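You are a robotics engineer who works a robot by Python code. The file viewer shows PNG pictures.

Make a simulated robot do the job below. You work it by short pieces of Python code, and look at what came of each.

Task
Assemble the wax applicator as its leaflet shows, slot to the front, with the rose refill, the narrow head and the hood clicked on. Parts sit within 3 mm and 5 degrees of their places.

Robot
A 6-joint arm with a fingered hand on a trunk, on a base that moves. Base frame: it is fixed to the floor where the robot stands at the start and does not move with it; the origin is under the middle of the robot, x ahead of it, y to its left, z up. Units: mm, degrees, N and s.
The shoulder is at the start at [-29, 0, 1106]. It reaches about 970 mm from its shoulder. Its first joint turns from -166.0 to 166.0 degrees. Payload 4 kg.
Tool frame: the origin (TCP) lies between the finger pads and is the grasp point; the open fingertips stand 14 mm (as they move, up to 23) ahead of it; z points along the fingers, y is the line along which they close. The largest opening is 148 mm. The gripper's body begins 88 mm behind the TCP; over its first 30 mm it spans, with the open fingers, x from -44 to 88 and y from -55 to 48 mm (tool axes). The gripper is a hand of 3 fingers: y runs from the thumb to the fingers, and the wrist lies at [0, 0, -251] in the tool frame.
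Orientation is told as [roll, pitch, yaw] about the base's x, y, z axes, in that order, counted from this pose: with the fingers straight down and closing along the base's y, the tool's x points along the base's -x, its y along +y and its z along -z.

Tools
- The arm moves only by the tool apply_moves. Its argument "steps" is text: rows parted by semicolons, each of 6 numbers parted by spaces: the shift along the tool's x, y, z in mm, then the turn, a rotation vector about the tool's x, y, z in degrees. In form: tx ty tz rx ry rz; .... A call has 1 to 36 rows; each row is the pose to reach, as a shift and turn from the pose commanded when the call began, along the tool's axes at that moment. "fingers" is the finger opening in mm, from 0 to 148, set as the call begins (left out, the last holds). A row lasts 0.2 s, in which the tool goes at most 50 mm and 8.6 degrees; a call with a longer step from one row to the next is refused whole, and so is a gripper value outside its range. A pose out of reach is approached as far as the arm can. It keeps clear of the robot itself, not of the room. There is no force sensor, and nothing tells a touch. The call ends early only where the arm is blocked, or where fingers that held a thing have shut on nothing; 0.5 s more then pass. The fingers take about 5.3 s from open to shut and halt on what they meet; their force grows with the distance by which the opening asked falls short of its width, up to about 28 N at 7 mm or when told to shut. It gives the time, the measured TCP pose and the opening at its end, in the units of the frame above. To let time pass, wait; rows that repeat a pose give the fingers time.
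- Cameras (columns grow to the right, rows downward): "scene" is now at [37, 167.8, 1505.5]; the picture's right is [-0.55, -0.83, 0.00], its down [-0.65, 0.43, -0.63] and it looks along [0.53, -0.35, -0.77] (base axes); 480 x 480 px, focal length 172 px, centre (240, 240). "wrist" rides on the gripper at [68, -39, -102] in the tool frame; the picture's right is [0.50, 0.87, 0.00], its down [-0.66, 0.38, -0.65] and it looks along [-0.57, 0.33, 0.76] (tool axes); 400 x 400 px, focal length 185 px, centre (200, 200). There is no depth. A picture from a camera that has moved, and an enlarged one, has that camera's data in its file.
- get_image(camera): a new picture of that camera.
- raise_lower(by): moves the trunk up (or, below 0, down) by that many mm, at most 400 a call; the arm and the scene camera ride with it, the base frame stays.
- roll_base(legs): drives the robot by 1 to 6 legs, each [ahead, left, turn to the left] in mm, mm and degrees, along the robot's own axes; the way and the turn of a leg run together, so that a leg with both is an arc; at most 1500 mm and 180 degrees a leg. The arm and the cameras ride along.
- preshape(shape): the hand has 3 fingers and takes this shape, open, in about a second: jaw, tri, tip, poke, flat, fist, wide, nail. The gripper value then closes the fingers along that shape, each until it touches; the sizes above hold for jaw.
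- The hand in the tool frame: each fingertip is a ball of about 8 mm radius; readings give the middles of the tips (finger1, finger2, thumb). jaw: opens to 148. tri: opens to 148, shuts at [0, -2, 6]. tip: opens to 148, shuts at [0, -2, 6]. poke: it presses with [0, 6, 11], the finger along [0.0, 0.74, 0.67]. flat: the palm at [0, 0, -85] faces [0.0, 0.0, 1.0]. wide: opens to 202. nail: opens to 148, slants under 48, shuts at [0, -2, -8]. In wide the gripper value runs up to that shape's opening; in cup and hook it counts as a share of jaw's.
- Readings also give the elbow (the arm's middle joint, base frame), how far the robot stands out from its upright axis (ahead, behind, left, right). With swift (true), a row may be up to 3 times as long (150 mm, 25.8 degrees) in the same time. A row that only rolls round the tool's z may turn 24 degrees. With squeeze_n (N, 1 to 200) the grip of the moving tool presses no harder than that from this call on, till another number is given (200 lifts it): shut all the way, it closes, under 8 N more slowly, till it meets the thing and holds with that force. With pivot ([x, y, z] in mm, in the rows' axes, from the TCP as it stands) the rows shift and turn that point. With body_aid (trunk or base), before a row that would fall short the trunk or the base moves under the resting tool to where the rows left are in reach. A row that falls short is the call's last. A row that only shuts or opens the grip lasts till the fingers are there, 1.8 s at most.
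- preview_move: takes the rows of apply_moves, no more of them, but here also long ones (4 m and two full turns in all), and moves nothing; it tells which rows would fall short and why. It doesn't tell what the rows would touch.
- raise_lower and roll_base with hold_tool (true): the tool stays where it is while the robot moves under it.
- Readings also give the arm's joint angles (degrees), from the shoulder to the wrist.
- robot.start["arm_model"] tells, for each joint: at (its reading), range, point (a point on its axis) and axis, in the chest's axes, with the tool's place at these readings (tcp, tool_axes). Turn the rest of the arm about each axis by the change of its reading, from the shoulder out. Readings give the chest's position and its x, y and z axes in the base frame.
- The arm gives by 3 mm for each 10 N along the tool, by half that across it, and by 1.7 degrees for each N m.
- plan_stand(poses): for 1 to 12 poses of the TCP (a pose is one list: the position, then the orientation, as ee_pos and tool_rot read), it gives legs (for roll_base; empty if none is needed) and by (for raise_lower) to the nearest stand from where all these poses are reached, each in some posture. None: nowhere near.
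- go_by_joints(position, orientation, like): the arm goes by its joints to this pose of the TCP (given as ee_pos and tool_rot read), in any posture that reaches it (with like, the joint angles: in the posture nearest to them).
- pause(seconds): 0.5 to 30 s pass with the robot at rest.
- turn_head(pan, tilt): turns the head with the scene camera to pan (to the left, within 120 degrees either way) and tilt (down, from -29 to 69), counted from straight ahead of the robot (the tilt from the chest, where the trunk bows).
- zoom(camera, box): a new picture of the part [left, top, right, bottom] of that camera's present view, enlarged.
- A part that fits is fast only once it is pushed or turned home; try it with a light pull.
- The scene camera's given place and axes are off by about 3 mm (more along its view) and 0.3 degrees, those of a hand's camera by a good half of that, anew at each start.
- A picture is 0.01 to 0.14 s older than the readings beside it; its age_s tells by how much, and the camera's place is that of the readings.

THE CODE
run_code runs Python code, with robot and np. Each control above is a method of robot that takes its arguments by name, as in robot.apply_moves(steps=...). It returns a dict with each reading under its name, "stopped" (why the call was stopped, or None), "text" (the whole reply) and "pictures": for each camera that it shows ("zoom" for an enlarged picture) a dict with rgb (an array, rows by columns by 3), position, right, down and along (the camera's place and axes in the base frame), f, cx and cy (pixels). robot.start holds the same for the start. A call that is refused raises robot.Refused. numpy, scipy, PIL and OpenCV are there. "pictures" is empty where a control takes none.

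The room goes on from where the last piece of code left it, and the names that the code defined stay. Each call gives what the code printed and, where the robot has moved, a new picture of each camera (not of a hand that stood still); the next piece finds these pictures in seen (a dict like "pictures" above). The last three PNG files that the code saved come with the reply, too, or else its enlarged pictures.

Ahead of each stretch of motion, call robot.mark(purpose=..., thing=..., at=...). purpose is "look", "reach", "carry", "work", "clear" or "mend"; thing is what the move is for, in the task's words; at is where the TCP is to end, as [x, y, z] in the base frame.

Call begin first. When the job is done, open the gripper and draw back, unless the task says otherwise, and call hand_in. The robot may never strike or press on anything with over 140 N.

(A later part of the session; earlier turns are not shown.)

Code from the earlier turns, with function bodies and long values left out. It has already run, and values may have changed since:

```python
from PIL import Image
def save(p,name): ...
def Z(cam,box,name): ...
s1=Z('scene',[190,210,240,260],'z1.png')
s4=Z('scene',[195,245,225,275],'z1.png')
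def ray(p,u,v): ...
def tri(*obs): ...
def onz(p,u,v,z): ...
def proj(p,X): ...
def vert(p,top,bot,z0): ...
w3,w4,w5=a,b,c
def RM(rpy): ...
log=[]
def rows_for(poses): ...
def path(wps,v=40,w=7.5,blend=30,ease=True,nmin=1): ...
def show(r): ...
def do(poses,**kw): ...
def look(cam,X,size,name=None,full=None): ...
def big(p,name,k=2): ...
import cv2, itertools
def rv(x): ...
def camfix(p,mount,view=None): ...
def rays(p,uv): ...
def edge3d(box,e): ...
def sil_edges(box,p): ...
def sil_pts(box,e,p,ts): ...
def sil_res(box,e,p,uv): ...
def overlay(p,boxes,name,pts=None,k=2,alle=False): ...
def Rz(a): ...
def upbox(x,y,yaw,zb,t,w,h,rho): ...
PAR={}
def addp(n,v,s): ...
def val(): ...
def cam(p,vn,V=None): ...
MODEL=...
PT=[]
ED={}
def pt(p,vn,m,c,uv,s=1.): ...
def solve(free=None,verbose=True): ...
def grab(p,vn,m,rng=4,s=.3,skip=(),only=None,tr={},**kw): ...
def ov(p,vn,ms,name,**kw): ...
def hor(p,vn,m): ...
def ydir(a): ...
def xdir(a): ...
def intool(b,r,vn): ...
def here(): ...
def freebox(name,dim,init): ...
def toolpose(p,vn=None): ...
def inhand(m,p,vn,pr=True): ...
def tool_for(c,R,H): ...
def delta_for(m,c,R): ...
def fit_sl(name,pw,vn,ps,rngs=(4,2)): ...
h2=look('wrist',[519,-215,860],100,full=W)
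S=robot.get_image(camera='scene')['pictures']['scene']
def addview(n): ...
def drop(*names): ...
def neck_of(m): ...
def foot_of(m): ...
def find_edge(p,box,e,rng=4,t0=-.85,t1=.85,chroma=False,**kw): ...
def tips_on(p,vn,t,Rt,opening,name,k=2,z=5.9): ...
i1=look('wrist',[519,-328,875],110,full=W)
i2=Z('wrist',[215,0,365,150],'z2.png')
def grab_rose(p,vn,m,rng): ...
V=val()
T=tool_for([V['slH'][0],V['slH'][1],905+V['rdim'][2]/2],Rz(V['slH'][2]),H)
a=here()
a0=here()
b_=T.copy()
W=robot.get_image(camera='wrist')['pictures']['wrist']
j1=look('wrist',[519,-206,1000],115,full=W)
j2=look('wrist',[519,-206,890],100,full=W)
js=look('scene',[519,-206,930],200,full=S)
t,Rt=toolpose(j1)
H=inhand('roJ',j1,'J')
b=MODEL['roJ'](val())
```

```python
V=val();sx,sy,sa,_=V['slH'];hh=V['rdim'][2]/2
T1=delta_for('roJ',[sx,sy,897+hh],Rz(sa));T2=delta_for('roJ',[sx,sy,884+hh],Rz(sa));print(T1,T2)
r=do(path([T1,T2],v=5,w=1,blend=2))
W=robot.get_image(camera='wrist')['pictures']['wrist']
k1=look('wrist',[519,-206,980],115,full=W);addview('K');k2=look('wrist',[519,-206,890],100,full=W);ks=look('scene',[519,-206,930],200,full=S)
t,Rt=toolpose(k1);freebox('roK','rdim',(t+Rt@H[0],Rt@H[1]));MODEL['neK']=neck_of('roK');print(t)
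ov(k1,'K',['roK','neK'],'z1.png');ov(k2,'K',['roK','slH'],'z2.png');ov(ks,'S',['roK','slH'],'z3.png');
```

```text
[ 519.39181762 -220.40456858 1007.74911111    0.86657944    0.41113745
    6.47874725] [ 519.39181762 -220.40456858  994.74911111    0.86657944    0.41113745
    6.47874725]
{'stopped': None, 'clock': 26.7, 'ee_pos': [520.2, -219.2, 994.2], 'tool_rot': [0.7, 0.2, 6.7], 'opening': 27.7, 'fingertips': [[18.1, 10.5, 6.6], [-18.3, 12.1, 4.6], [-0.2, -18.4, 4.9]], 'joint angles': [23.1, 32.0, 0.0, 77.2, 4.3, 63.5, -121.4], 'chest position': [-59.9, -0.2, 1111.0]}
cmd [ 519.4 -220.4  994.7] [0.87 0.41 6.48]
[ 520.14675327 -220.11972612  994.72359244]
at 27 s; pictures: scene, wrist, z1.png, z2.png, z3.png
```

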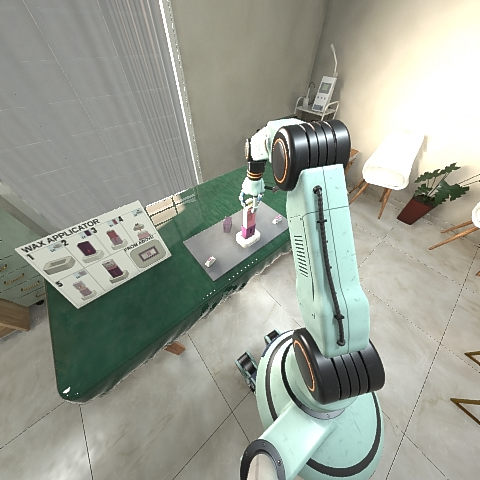

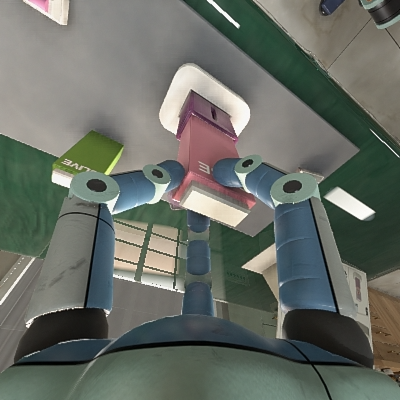

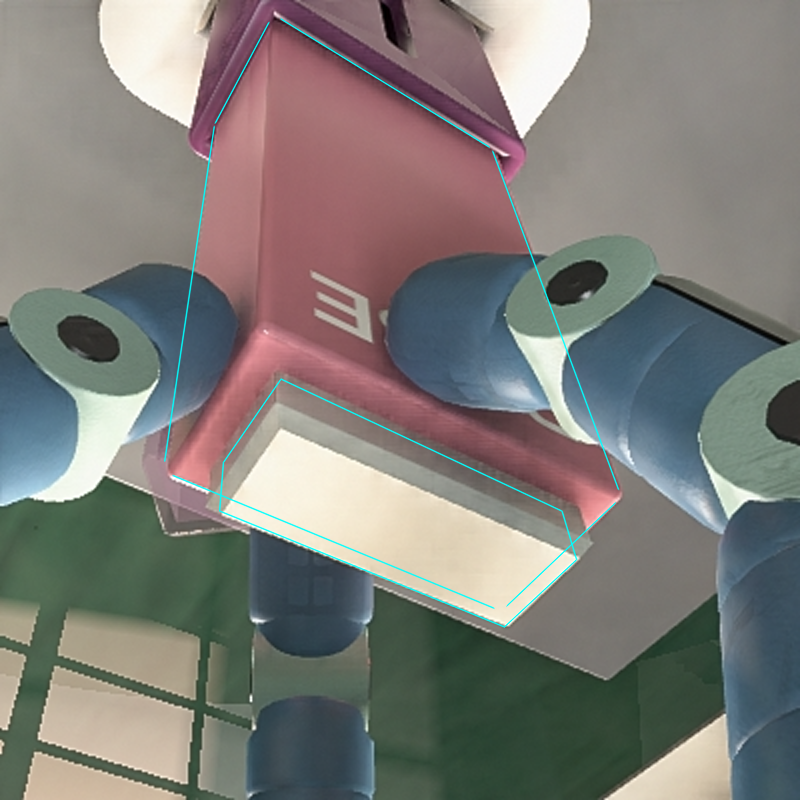

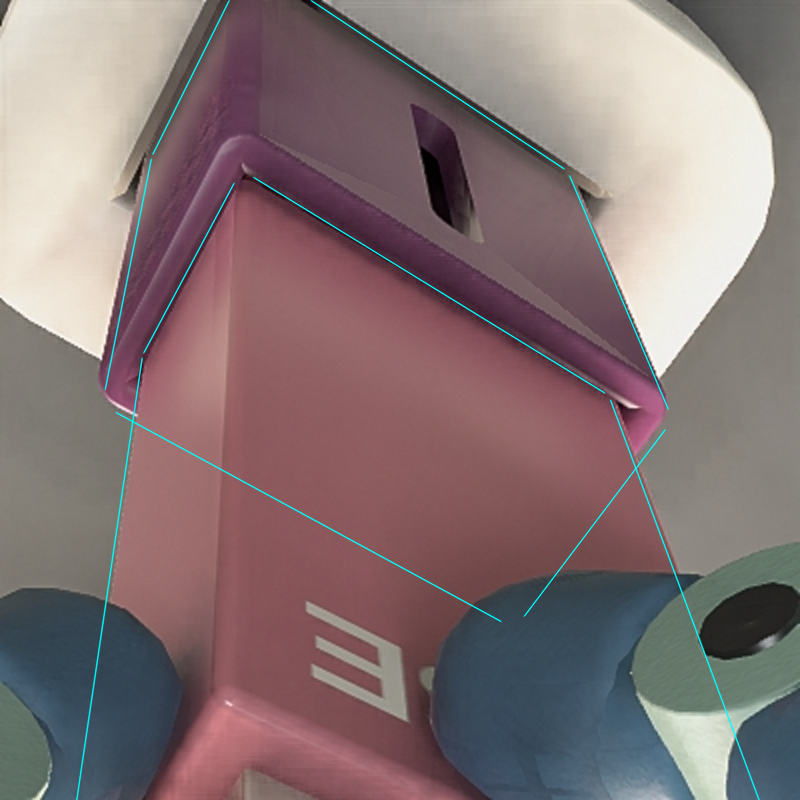

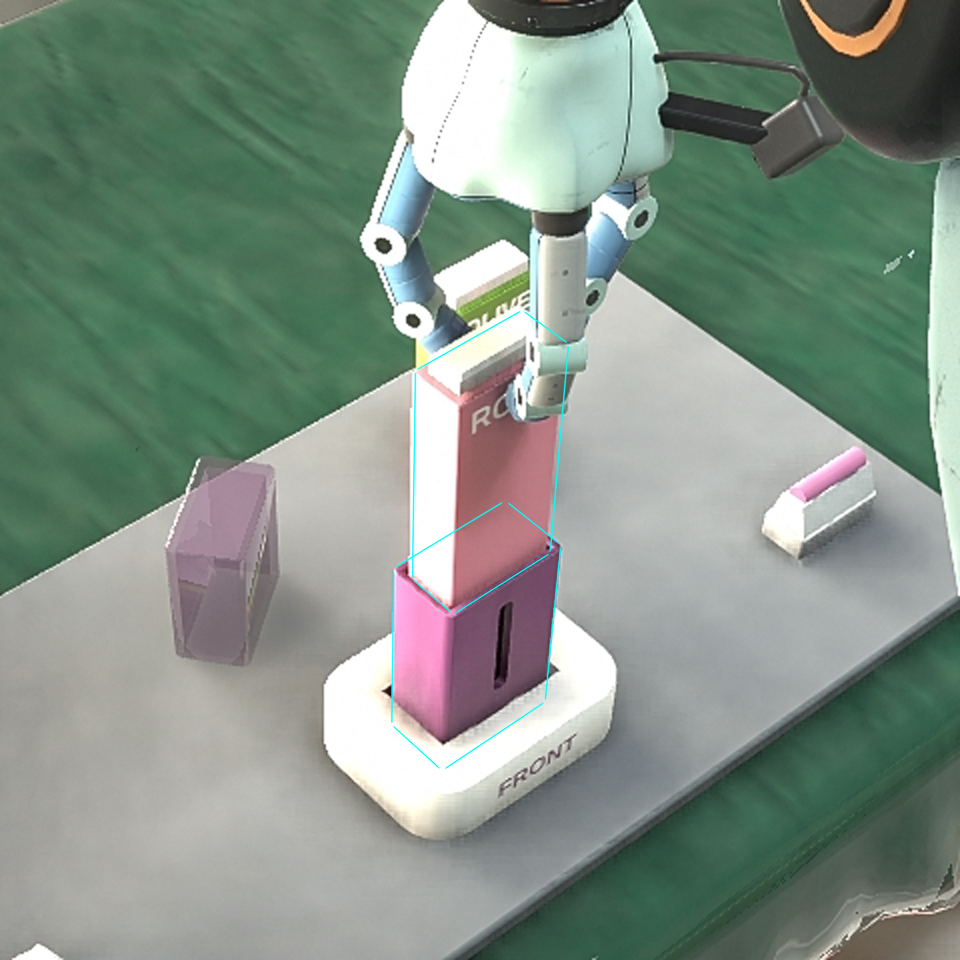

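```python
drop('roK','K','neK')
a=here();a[2]=909.5
r=do(path([a],v=14))
W=robot.get_image(camera='wrist')['pictures']['wrist']
l1=look('wrist',[519,-206,895],115,full=W);addview('L');ls=look('scene',[519,-206,880],200,full=S)
t,Rt=toolpose(l1);freebox('roL','rdim',(t+Rt@H[0],Rt@H[1]));MODEL['neL']=neck_of('roL');print(t,PAR['roL'][0])
ov(l1,'L',['roL','neL','slH'],'z1.png');ov(ls,'S',['roL','slH'],'z3.png');
```

```text
{'stopped': None, 'clock': 28.4, 'ee_pos': [521.0, -222.1, 912.8], 'tool_rot': [0.7, 0.1, 6.7], 'opening': 28.5, 'fingertips': [[17.9, 9.5, 4.8], [-18.3, 12.1, 4.6], [-0.7, -19.5, 3.8]], 'joint angles': [22.7, 38.0, 0.0, 80.9, 4.8, 53.8, -122.0], 'chest position': [-60.2, -0.2, 1111.0]}
cmd [ 519.4 -220.4  909.5] [0.87 0.41 6.48]
[ 520.31331644 -220.85137544  913.38984595] [ 518.91075678 -207.69431629  859.98997234   -0.22689998   -0.20137764
    5.89569874]
at 28 s; pictures: scene, wrist, z1.png, z3.png
```

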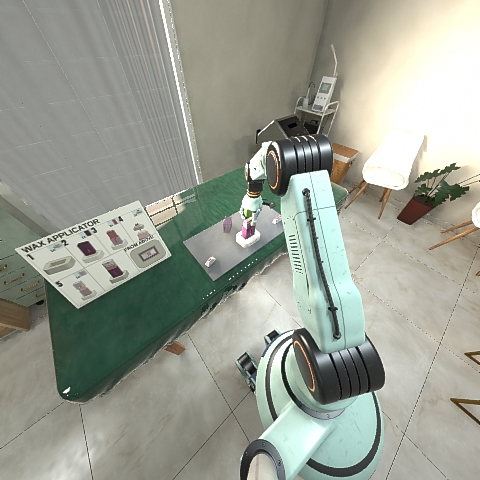

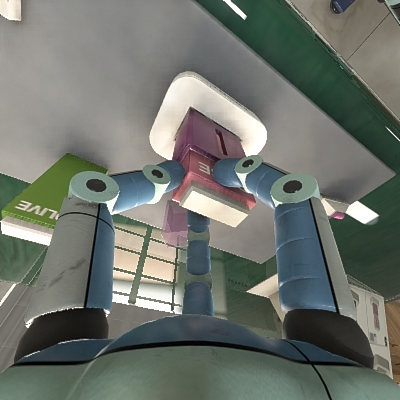

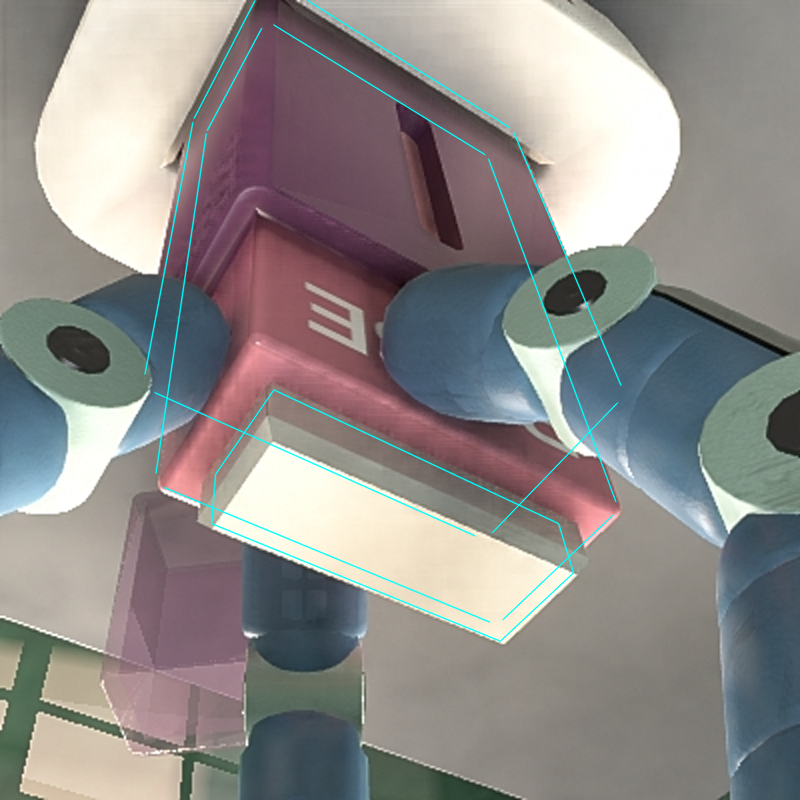

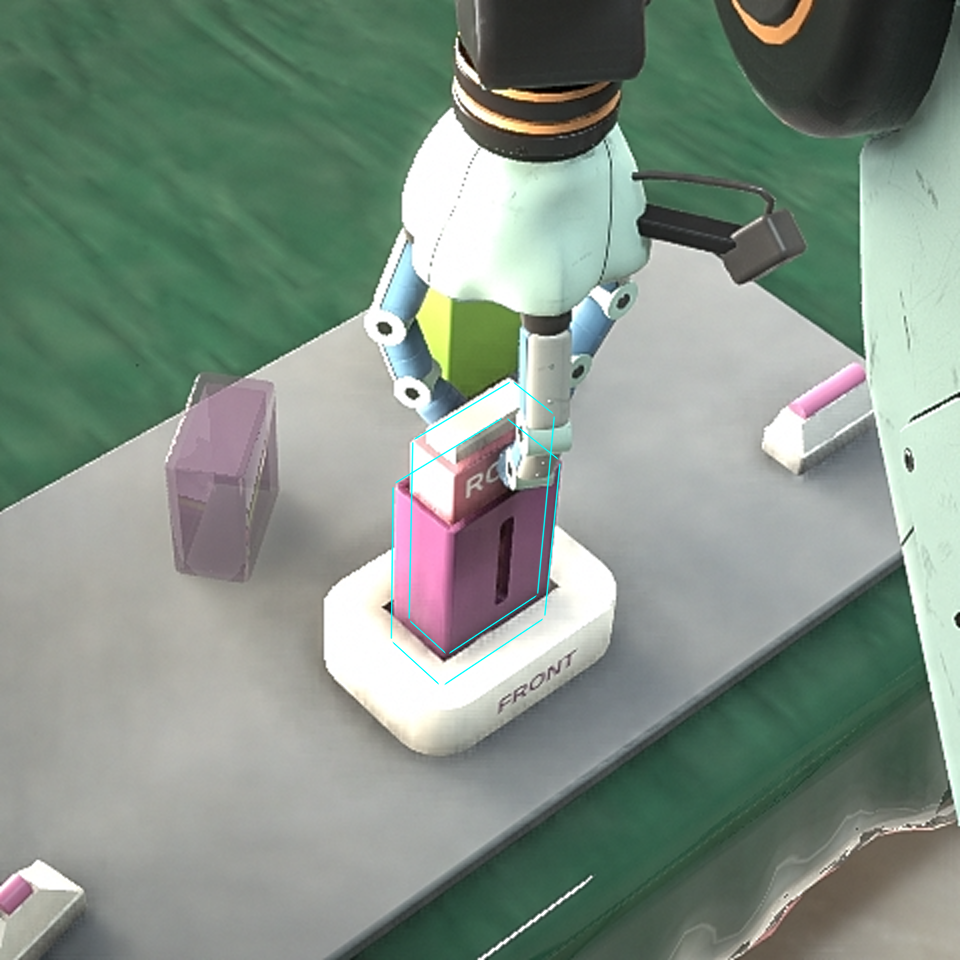

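```python
V=val();bx=MODEL['slH'](V)
for uv in ((176,73),(194,2)):
    o,d=ray(cam(h2,'H'),*uv);n=bx[1][:,0]
    print([np.round(o+d*((bx[0]+n*w_-o)@n)/(d@n),1) for w_ in (13.8,14.3)])
# rectify the leaflet
cs=np.array([(12,222),(364,86),(456,241),(192,392)])*170/480+[10,170]
Sf=robot.start['pictures']['scene'];D=rays(Sf,cs)
u=np.cross(np.cross(D[0],D[1]),np.cross(D[3],D[2]));v=np.cross(np.cross(D[0],D[3]),np.cross(D[1],D[2]));nl=np.cross(u,v);nl/=np.linalg.norm(nl)
Pl=np.array([d/(d@nl) for d in D]);asp=np.linalg.norm(Pl[1]-Pl[0])/np.linalg.norm(Pl[3]-Pl[0]);print(asp)
def leaf(box,reg,name):
    p=robot.zoom(camera='scene',box=box)['pictures']['zoom'];k=480/(box[2]-box[0]);Hh=2000
    M=cv2.getPerspectiveTransform(((cs-box[:2])*k).astype(np.float32),(np.array([(0,0),(asp*Hh,0),(asp*Hh,Hh),(0,Hh)])-[reg[0]*asp*Hh,reg[1]*Hh]).astype(np.float32))
    Image.fromarray(cv2.warpPerspective(p['rgb'].astype(np.uint8),M,(int((reg[2]-reg[0])*asp*Hh),int((reg[3]-reg[1])*Hh)),flags=cv2.INTER_CUBIC)).save(name)
leaf([88,245,140,297],(.3,.53,.7,1),'z1.png');leaf([120,205,165,250],(.73,.1,1,.58),'z2.png');leaf([122,232,172,282],(.63,.53,1,1),'z3.png')
```

```text
[array([ 535. , -223.7,  803.4]), array([ 535.5, -223.4,  801.2])]
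[array([ 533. , -205.4,  798.6]), array([ 533.5, -205. ,  796.3])]
1.3836005039331074
at 28 s; pictures: z1.png, z2.png, z3.png
```

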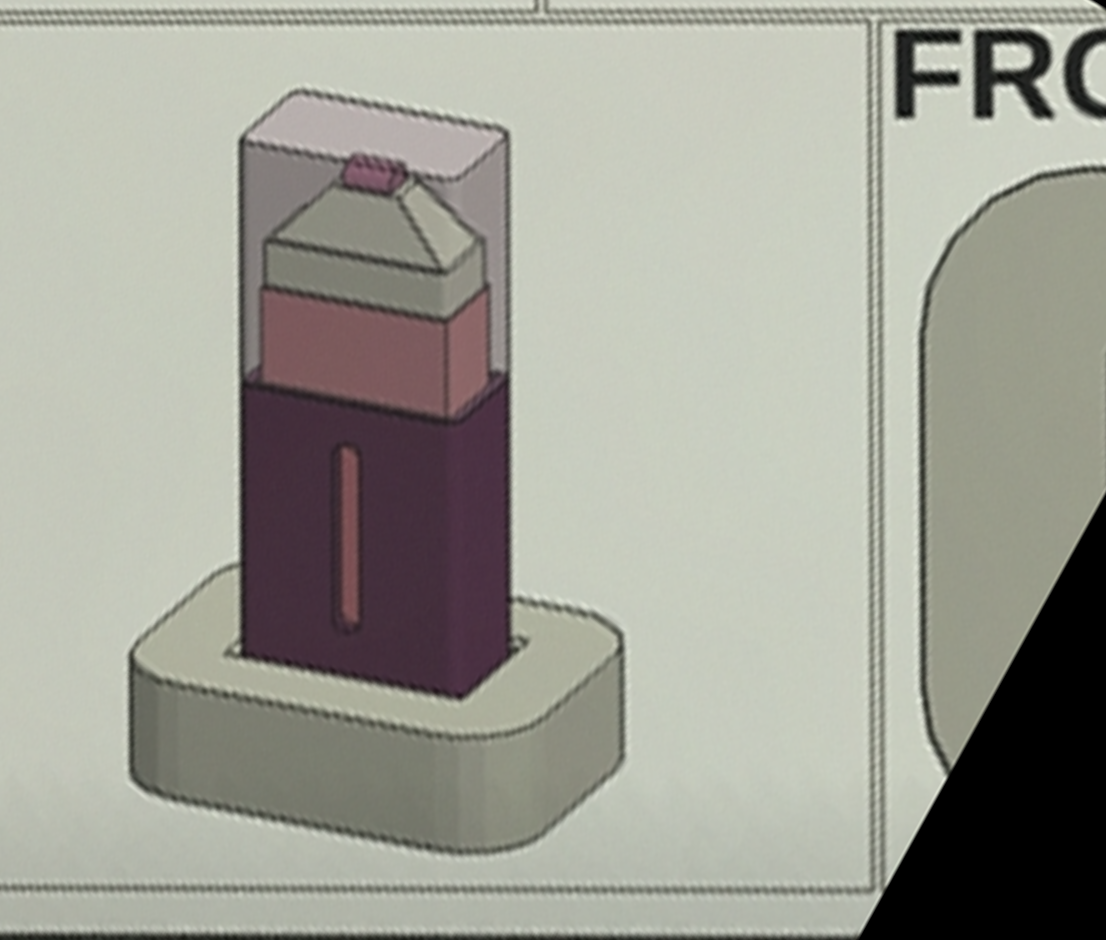

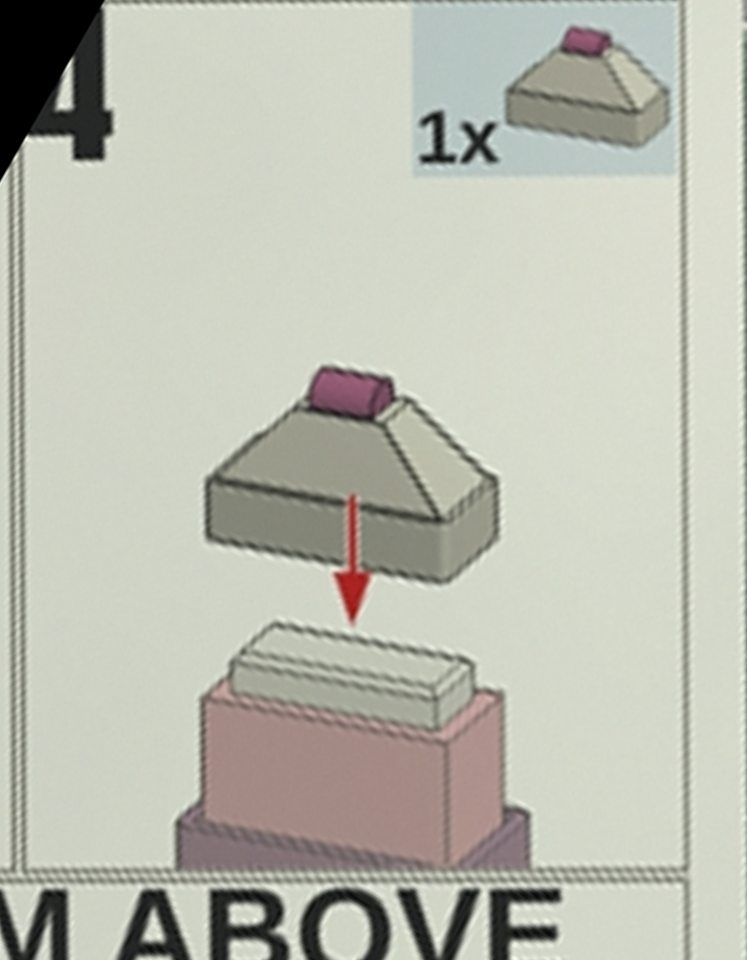

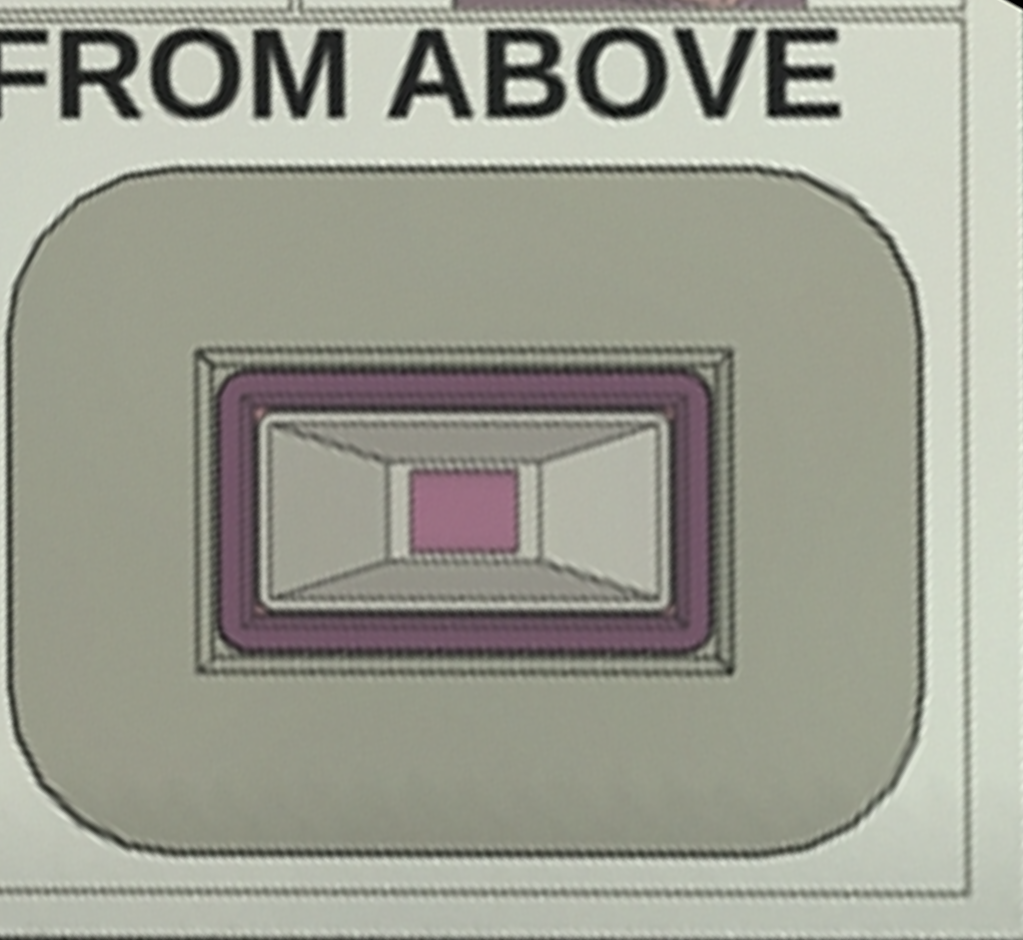

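```python
l2=look('wrist',[636,-147,815],110,full=W)
drop('roL','neL')
pt(l1,'L','rim',(1,-1,1),(81,84),1.2);pt(l1,'L','rim',(-1,1,1),(277,82),1.5)
addp('head',[490,38,19.5],20);addp('hdim',[26,53.7,14,1.0],[.4,.4,.4,.3])
MODEL['head']=lambda V:upbox(*V['head'],V['z0'][0],*V['hdim'])
for c,uv in [((1,1,1),(154,306)),((-1,1,1),(218,351)),((-1,-1,1),(339,229)),((1,-1,1),(276,185)),((-1,1,-1),(222,371))]: pt(s4,'S','head',c,uv,3)
for c,uv in [((-1,-1,-1),(262,125)),((-1,1,-1),(357.5,136.5)),((-1,1,1),(363,154)),((-1,-1,1),(264,141)),((1,-1,1),(250,175))]: pt(w5,'A','head',c,uv,1.5)
addp('hood',[636,-147,46],20);addp('odim',[36,64,71,2.],[.5,.5,1,.5])
MODEL['hood']=lambda V:upbox(*V['hood'],V['z0'][0],*V['odim'])
for c,uv in [((1,1,1),(313,134)),((-1,1,1),(381,143)),((-1,-1,1),(405,64)),((1,-1,1),(340,57)),((1,1,-1),(322,219)),((-1,1,-1),(381,227))]: pt(s1,'S','hood',c,uv,3)
solve(['head','hdim','hood','odim','L'])
ov(s4,'S',['head'],'z1.png',alle=True);ov(l2,'L',['hood'],'z2.png');
ho=Z('scene',[215,213,240,238],'z3.png');ov(ho,'S',['hood'],'z3.png');
```

```text
edge S slH (1, 1, 0) 12 -0.59 0.24
head [494.06  38.28  19.3 ] +- [0.36 0.3  0.63]
hdim [26.   53.83 13.89  1.  ] +- [0.35 0.32 0.34 0.3 ]
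hood [ 642.28 -152.22   45.28] +- [1.09 0.84 1.25]
odim [36.2  64.03 71.04  2.  ] +- [0.47 0.49 0.9  0.5 ]
L [ 0.16  0.12  0.08  0.02 -0.03 -0.01] +- [0.51 0.51 0.64 0.12 0.12 0.14]
cost 54.55402596384977
at 28 s; pictures: z1.png, z2.png, z3.png
```

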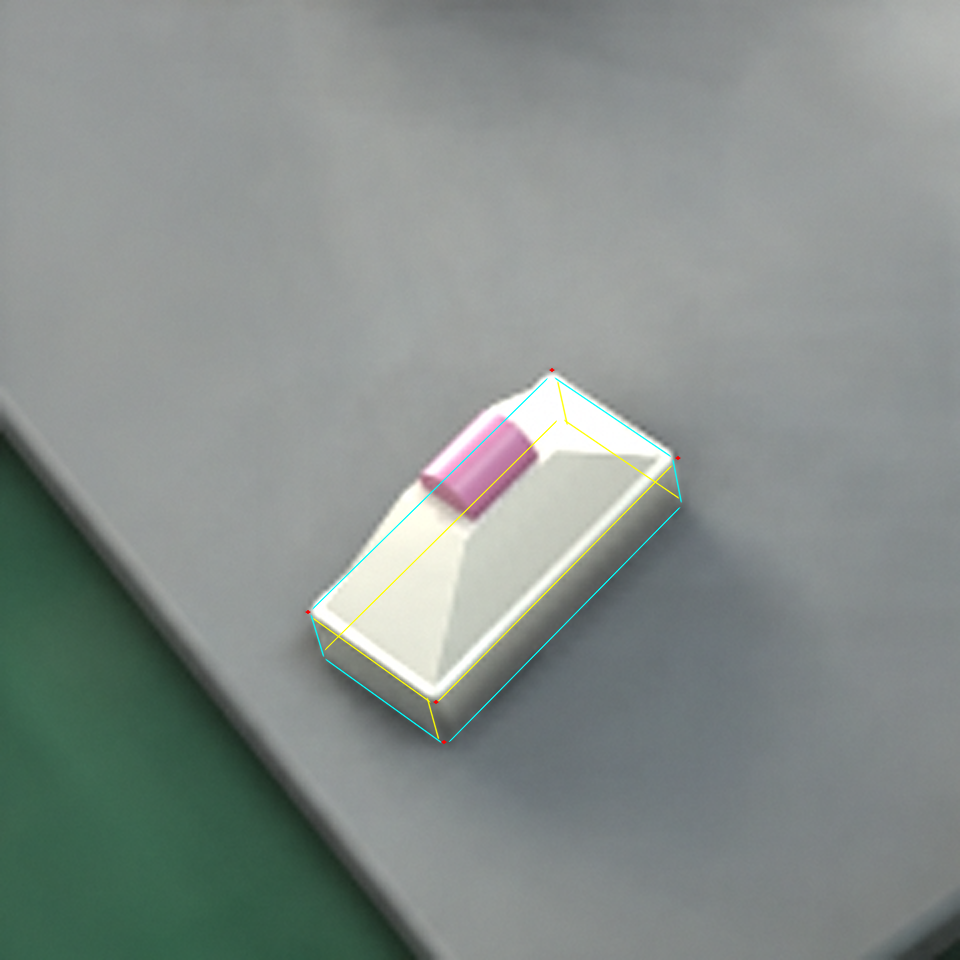

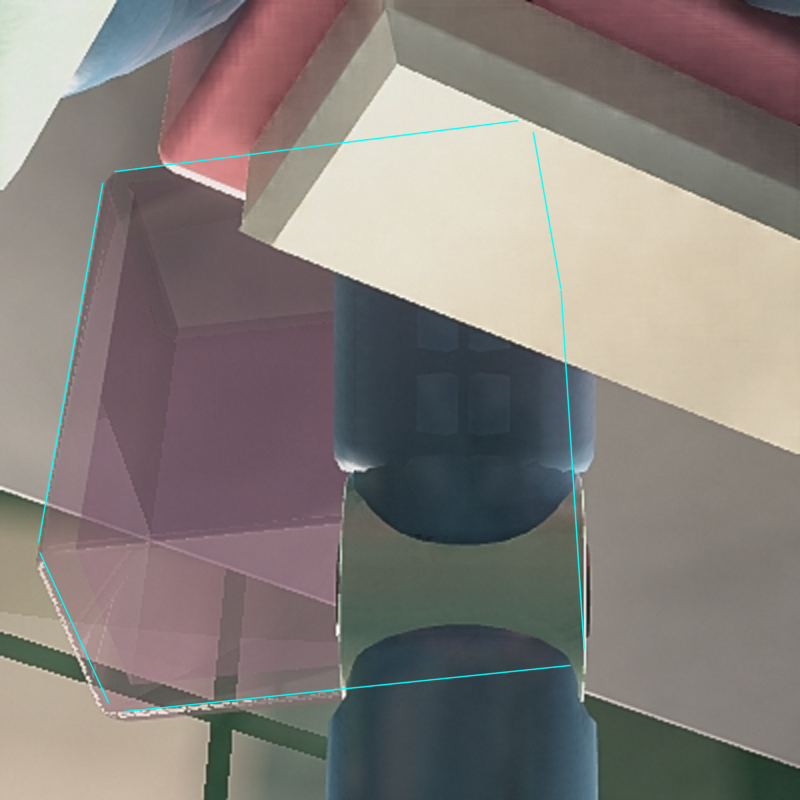

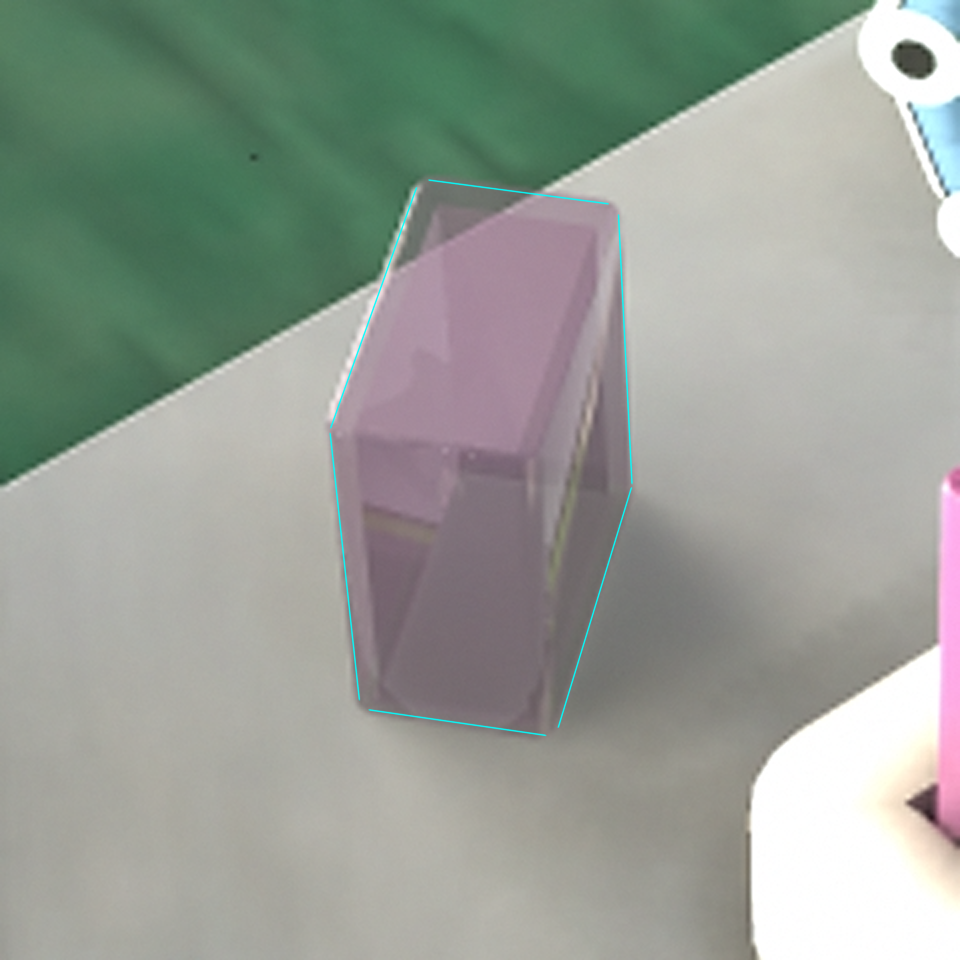

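```python
robot.mark(purpose='clear',thing='rose refill',at=[519.4,-220.4,955])
a=here();a[2]=955
r=do([here()]+path([a],v=28),fingers=50)
robot.mark(purpose='reach',thing='narrow head',at=[498.2,26.5,794])
r=do(path([[512,-135,965,0,0,11],[499,15,885,0,0,19.3],[498.2,26.5,832,0,0,19.3]],v=42,w=8,blend=50))
W=robot.get_image(camera='wrist')['pictures']['wrist'];m0=W
m1=look('wrist',[494,38,793],80,full=W);addview('M');ms=look('scene',[494,38,810],100,full=S)
ov(m1,'M',['head'],'z1.png',alle=True);t,Rt=toolpose(m1);tips_on(ms,'S',t,Rt,50,'z2.png')
```

```text
{'stopped': None, 'clock': 30.4, 'ee_pos': [520.7, -221.5, 955.4], 'tool_rot': [0.7, 0.1, 6.7], 'opening': 51.0, 'fingertips': [[28.8, 17.1, 6.7], [-29.1, 16.4, 5.3], [-0.1, -32.8, 6.3]], 'joint angles': [23.0, 34.6, 0.0, 79.2, 4.5, 58.8, -121.7], 'chest position': [-59.9, -0.2, 1111.0]}
cmd [ 519.4 -220.4  955. ] [0.87 0.41 6.48]
{'stopped': None, 'clock': 32.8, 'ee_pos': [497.6, 26.5, 832.4], 'tool_rot': [-0.2, 0.0, 19.0], 'opening': 51.0, 'fingertips': [[28.8, 17.1, 6.7], [-29.1, 16.4, 5.3], [-0.1, -32.8, 6.3]], 'joint angles': [-3.0, 37.1, 0.0, 98.4, -1.0, 36.0, -105.2], 'chest position': [-59.8, -0.1, 1111.0]}
cmd [498.2  26.5 832. ] [ 0.   0.  19.3]
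at 33 s; pictures: scene, wrist, z1.png, z2.png
```

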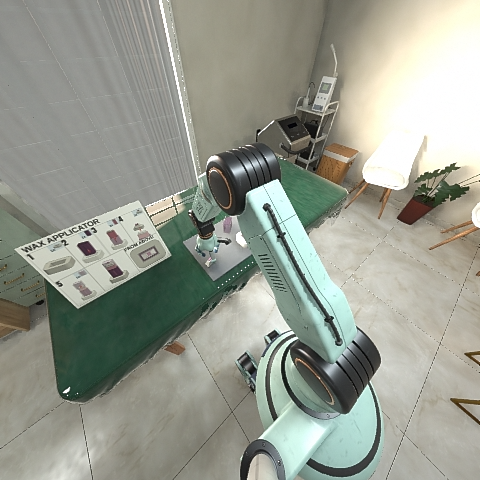

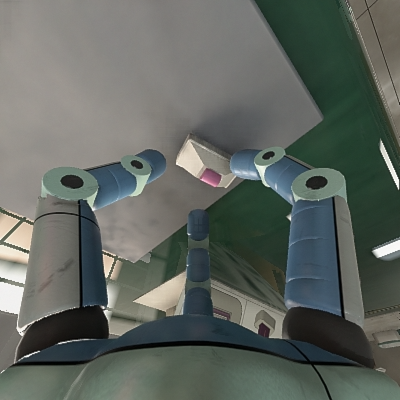

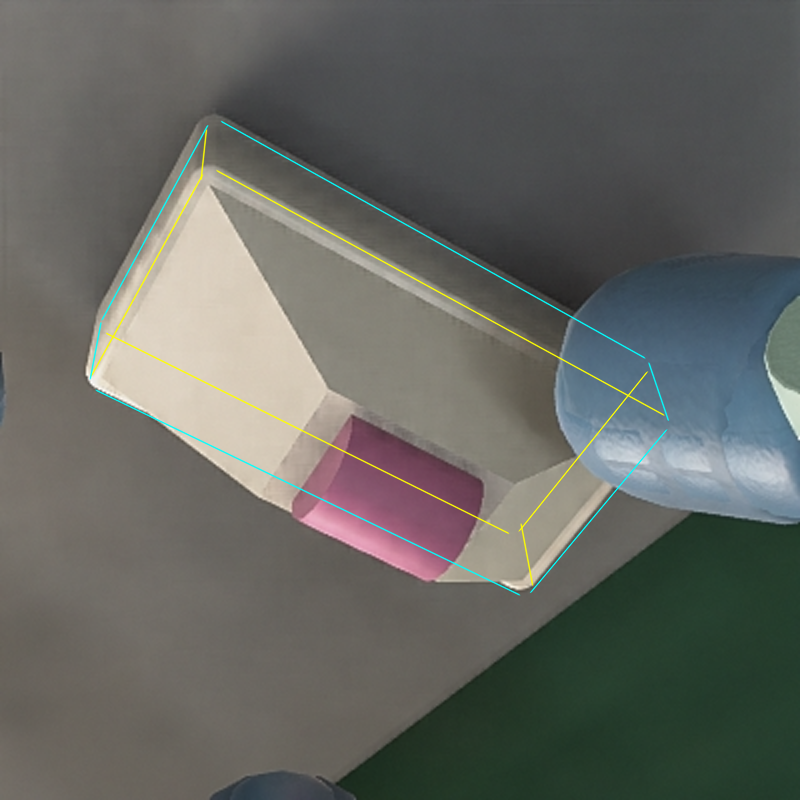

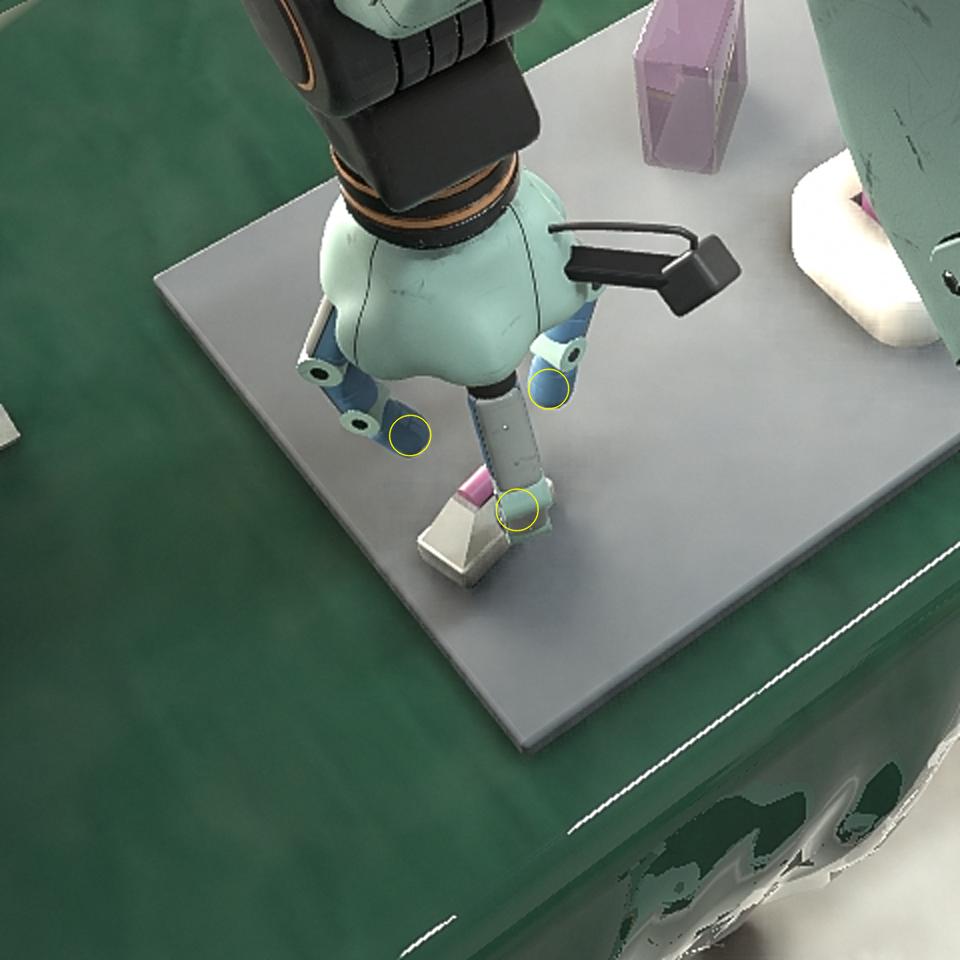

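```python
addp('pyr',[23,50.7,13.2,20,19],[1,1,1,1,4])
def pyr_of(m,top):
    def f(V):
        b=MODEL[m](V);P=V['pyr']
        return (b[0]+b[1][:,2]*(b[2][2]+(P[4] if top else 0)),b[1],np.array([P[2],P[3],.02] if top else [P[0],P[1],.02])/2,.0)
    return f
MODEL['pf']=pyr_of('head',0);MODEL['ptp']=pyr_of('head',1)
PT[:]=[(t[0],t[1],t[2],t[3],t[4],t[5]*2) if t[2]=='head' else t for t in PT]
pt(m1,'M','pf',(-1,-1,0),(105,92),1)
for c,uv in [((-1,-1,0),(164.5,194)),((1,-1,0),(129.5,247.5)),((-1,1,0),(257,241.5))]: pt(m1,'M','ptp',c,uv,1)
for m,c,uv in [('ptp',(-1,1,0),(233,267)),('ptp',(-1,-1,0),(277,225)),('pf',(-1,1,0),(219,342)),('pf',(-1,-1,0),(331,228))]: pt(s4,'S',m,c,uv,2)
solve(verbose=False)
for rng in (4,2):
    grab(m1,'M','head',rng,.15,only=[(-1,0,-1),(0,-1,-1),(0,1,1),(1,-1,0)],tr={(-1,0,-1):(-.85,.5),(0,1,1):(0.15,.85)},thr=1.5)
    solve(verbose=False)
solve()
inhand('head',m1,'M')
ov(m1,'M',['head','pf','ptp'],'z1.png',alle=True);
for c_,e_,r_ in log: print(np.round(np.array(r_['ee_pos'])-c_,1),np.round(np.array(r_['tool_rot'])-e_,1))
```

```text
edge S slH (1, 1, 0) 12 -0.59 0.24
mS [-2.78 -1.86  1.03  0.13  0.22  0.25] +- [1.71 1.99 1.86 0.13 0.11 0.09]
mW [ 0.81 -0.63 -0.14  0.07  0.22  0.  ] +- [0.41 1.2  1.42 0.08 0.09 0.1 ]
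A [-0.41 -0.48  0.05  0.01 -0.01  0.01] +- [0.61 0.6  0.61 0.09 0.09 0.08]
B [ 0.09 -0.2   0.11  0.03  0.01 -0.07] +- [0.49 0.44 0.38 0.09 0.1  0.09]
z0 [778.57] +- [1.93]
base [ 519.01 -206.15    5.81] +- [0.38 0.36 0.15]
sleeve [620.76 -27.52 -49.18] +- [0.52 0.51 0.19]
sdim [ 35.98  64.07 102.54   2.41] +- [0.26 0.22 0.37 0.41]
bdim [ 89.96 119.9   33.68] +- [0.3  0.3  0.31]
pk [38.38 66.1  11.04  1.72  1.88] +- [0.56 0.54 1.2  0.26 0.45]
rose [ 518.34 -327.83 -102.87] +- [0.48 0.42 0.21]
rdim [ 26.96  55.3  114.02   1.74] +- [0.22 0.26 0.45 0.37]
C [ 0.07 -0.14  1.26 -0.   -0.04  0.02] +- [0.46 0.43 0.39 0.09 0.1  0.13]
E [-0.72 -0.19 -0.75 -0.    0.01  0.01] +- [0.57 0.57 0.5  0.13 0.13 0.13]
slE [ 518.23 -206.69  876.24   -1.36    0.82 -174.49] +- [0.4  0.38 1.88 0.26 0.23 0.26]
H [ 0.24  0.05 -0.56  0.07 -0.02  0.05] +- [0.46 0.47 0.44 0.1  0.09 0.11]
ndim [14.87 43.01  9.05  0.2 ] +- [0.19 0.25 0.22 0.01]
slH [ 519.14 -205.77    6.08  789.34] +- [0.4  0.37 0.23 1.94]
nfoot [17.41 46.28] +- [0.52 0.5 ]
I [ 0.5   0.8   0.28  0.09 -0.04  0.03] +- [0.51 0.47 0.53 0.12 0.13 0.14]
roI [ 518.7  -327.56  836.48   -0.56    0.13 -102.3 ] +- [0.54 0.49 1.96 0.19 0.21 0.27]
J [-0.24 -0.27 -0.5   0.03  0.01  0.07] +- [0.53 0.52 0.49 0.1  0.11 0.13]
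roJ [ 520.41 -204.1   962.42   -0.37   -0.11    6.09] +- [0.43 0.42 1.87 0.16 0.18 0.26]
L [ 0.06  0.07  0.05  0.01 -0.01 -0.  ] +- [0.56 0.55 0.65 0.13 0.13 0.14]
head [494.18  37.54  19.61] +- [0.58 0.55 0.33]
hdim [25.83 53.94 14.13  0.97] +- [0.29 0.27 0.33 0.27]
hood [ 642.1 -152.4   45.3] +- [1.21 0.96 1.25]
odim [36.2  64.03 71.02  2.  ] +- [0.47 0.49 0.9  0.5 ]
M [ 0.25  0.32  0.01 -0.01 -0.04 -0.01] +- [0.53 0.54 0.59 0.13 0.13 0.15]
pyr [23.18 50.48 12.85 19.88 15.97] +- [0.47 0.38 0.25 0.23 0.37]
cost 67.37041506311638
tool [498.9  27.9 832.9] [-0.27  0.06 19.06] | in hand c [ 1.27 10.89 47.16] rot [-0.27 -0.06 -0.56] top [ 1.3 10.9 40.1] bottom [ 1.3 10.9 54.2]
[-0.1 -0.9 -1.2] [-0.4 -0.1  0.1]
[ 1.5  0.  -0.2] [-0.3 -0.1  0.1]
[ 1.5 -0.2 -0.3] [-0.3 -0.1  0.1]
[ 1.3 -0.7 -1.9] [-0.1 -0.  -0. ]
[-0.  -0.7  0.4] [0.  0.2 0.2]
[0.6 0.8 3.7] [-0.1  0.4  0.2]
[ 0.2  0.2 -1.2] [0.  0.4 0.3]
[ 0.1 -0.8  0. ] [0.2 0.3 0. ]
[ 0.1 -0.8  0.1] [0.2 0.2 0.1]
[ 1.2 -0.4  0.1] [0.2 0.2 0.1]
[ 1.5  0.4 -0.3] [ 0.2 -0.1  0.2]
[ 0.8  1.2 -0.5] [-0.2 -0.2  0.2]
[ 1.6 -1.7  3.3] [-0.2 -0.3  0.2]
[ 1.3 -1.1  0.4] [-0.2 -0.3  0.2]
[-0.6  0.   0.4] [-0.2  0.  -0.3]
at 33 s; pictures: z1.png
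```

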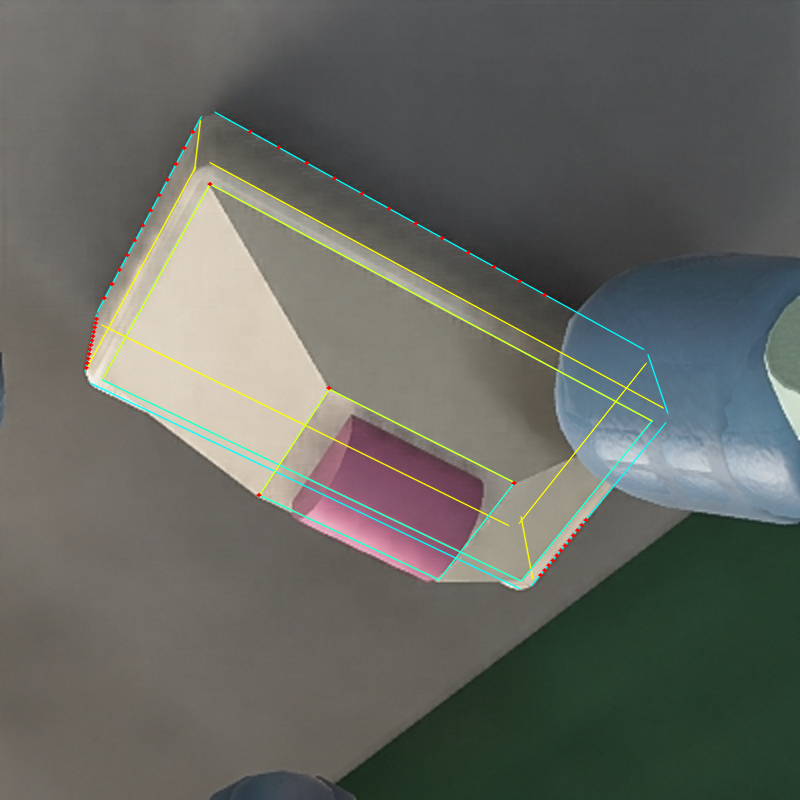

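```python
robot.mark(purpose='reach',thing='narrow head',at=[497.3,25.2,793.5])
r=do(path([[497.3,25.2,793.4,0,0,19.7]],v=15),fingers=46)
r=do([here()],fingers=0,squeeze_n=9)
W=robot.get_image(camera='wrist')['pictures']['wrist']
n1=look('wrist',[494,37,795],80,full=W);addview('N');ns=Z('scene',[190,240,230,280],'z2.png')
ov(n1,'N',['head','pf','ptp'],'z1.png',alle=True);ov(ns,'S',['head'],'z2.png');
```

```text
{'stopped': None, 'clock': 34.0, 'ee_pos': [498.8, 24.5, 794.1], 'tool_rot': [-0.1, 0.0, 19.5], 'opening': 44.9, 'fingertips': [[26.9, 14.7, 5.5], [-27.0, 14.8, 5.9], [0.4, -31.1, 5.2]], 'joint angles': [-2.7, 41.6, 0.0, 97.8, -1.0, 32.1, -106.0], 'chest position': [-59.9, -0.2, 1111.0]}
cmd [497.3  25.2 793.4] [ 0.   0.  19.7]
{'stopped': None, 'clock': 35.5, 'ee_pos': [498.6, 24.5, 794.3], 'tool_rot': [-0.2, 0.0, 19.5], 'opening': 27.6, 'fingertips': [[18.4, 10.0, 5.5], [-19.3, 10.9, 5.0], [-0.4, -19.2, 4.5]], 'joint angles': [-2.7, 41.5, 0.0, 97.8, -1.0, 32.1, -105.9], 'chest position': [-59.9, -0.2, 1111.0]}
cmd [497.3  25.2 793.4] [ 0.   0.  19.7]
at 36 s; pictures: scene, wrist, z1.png, z2.png
```

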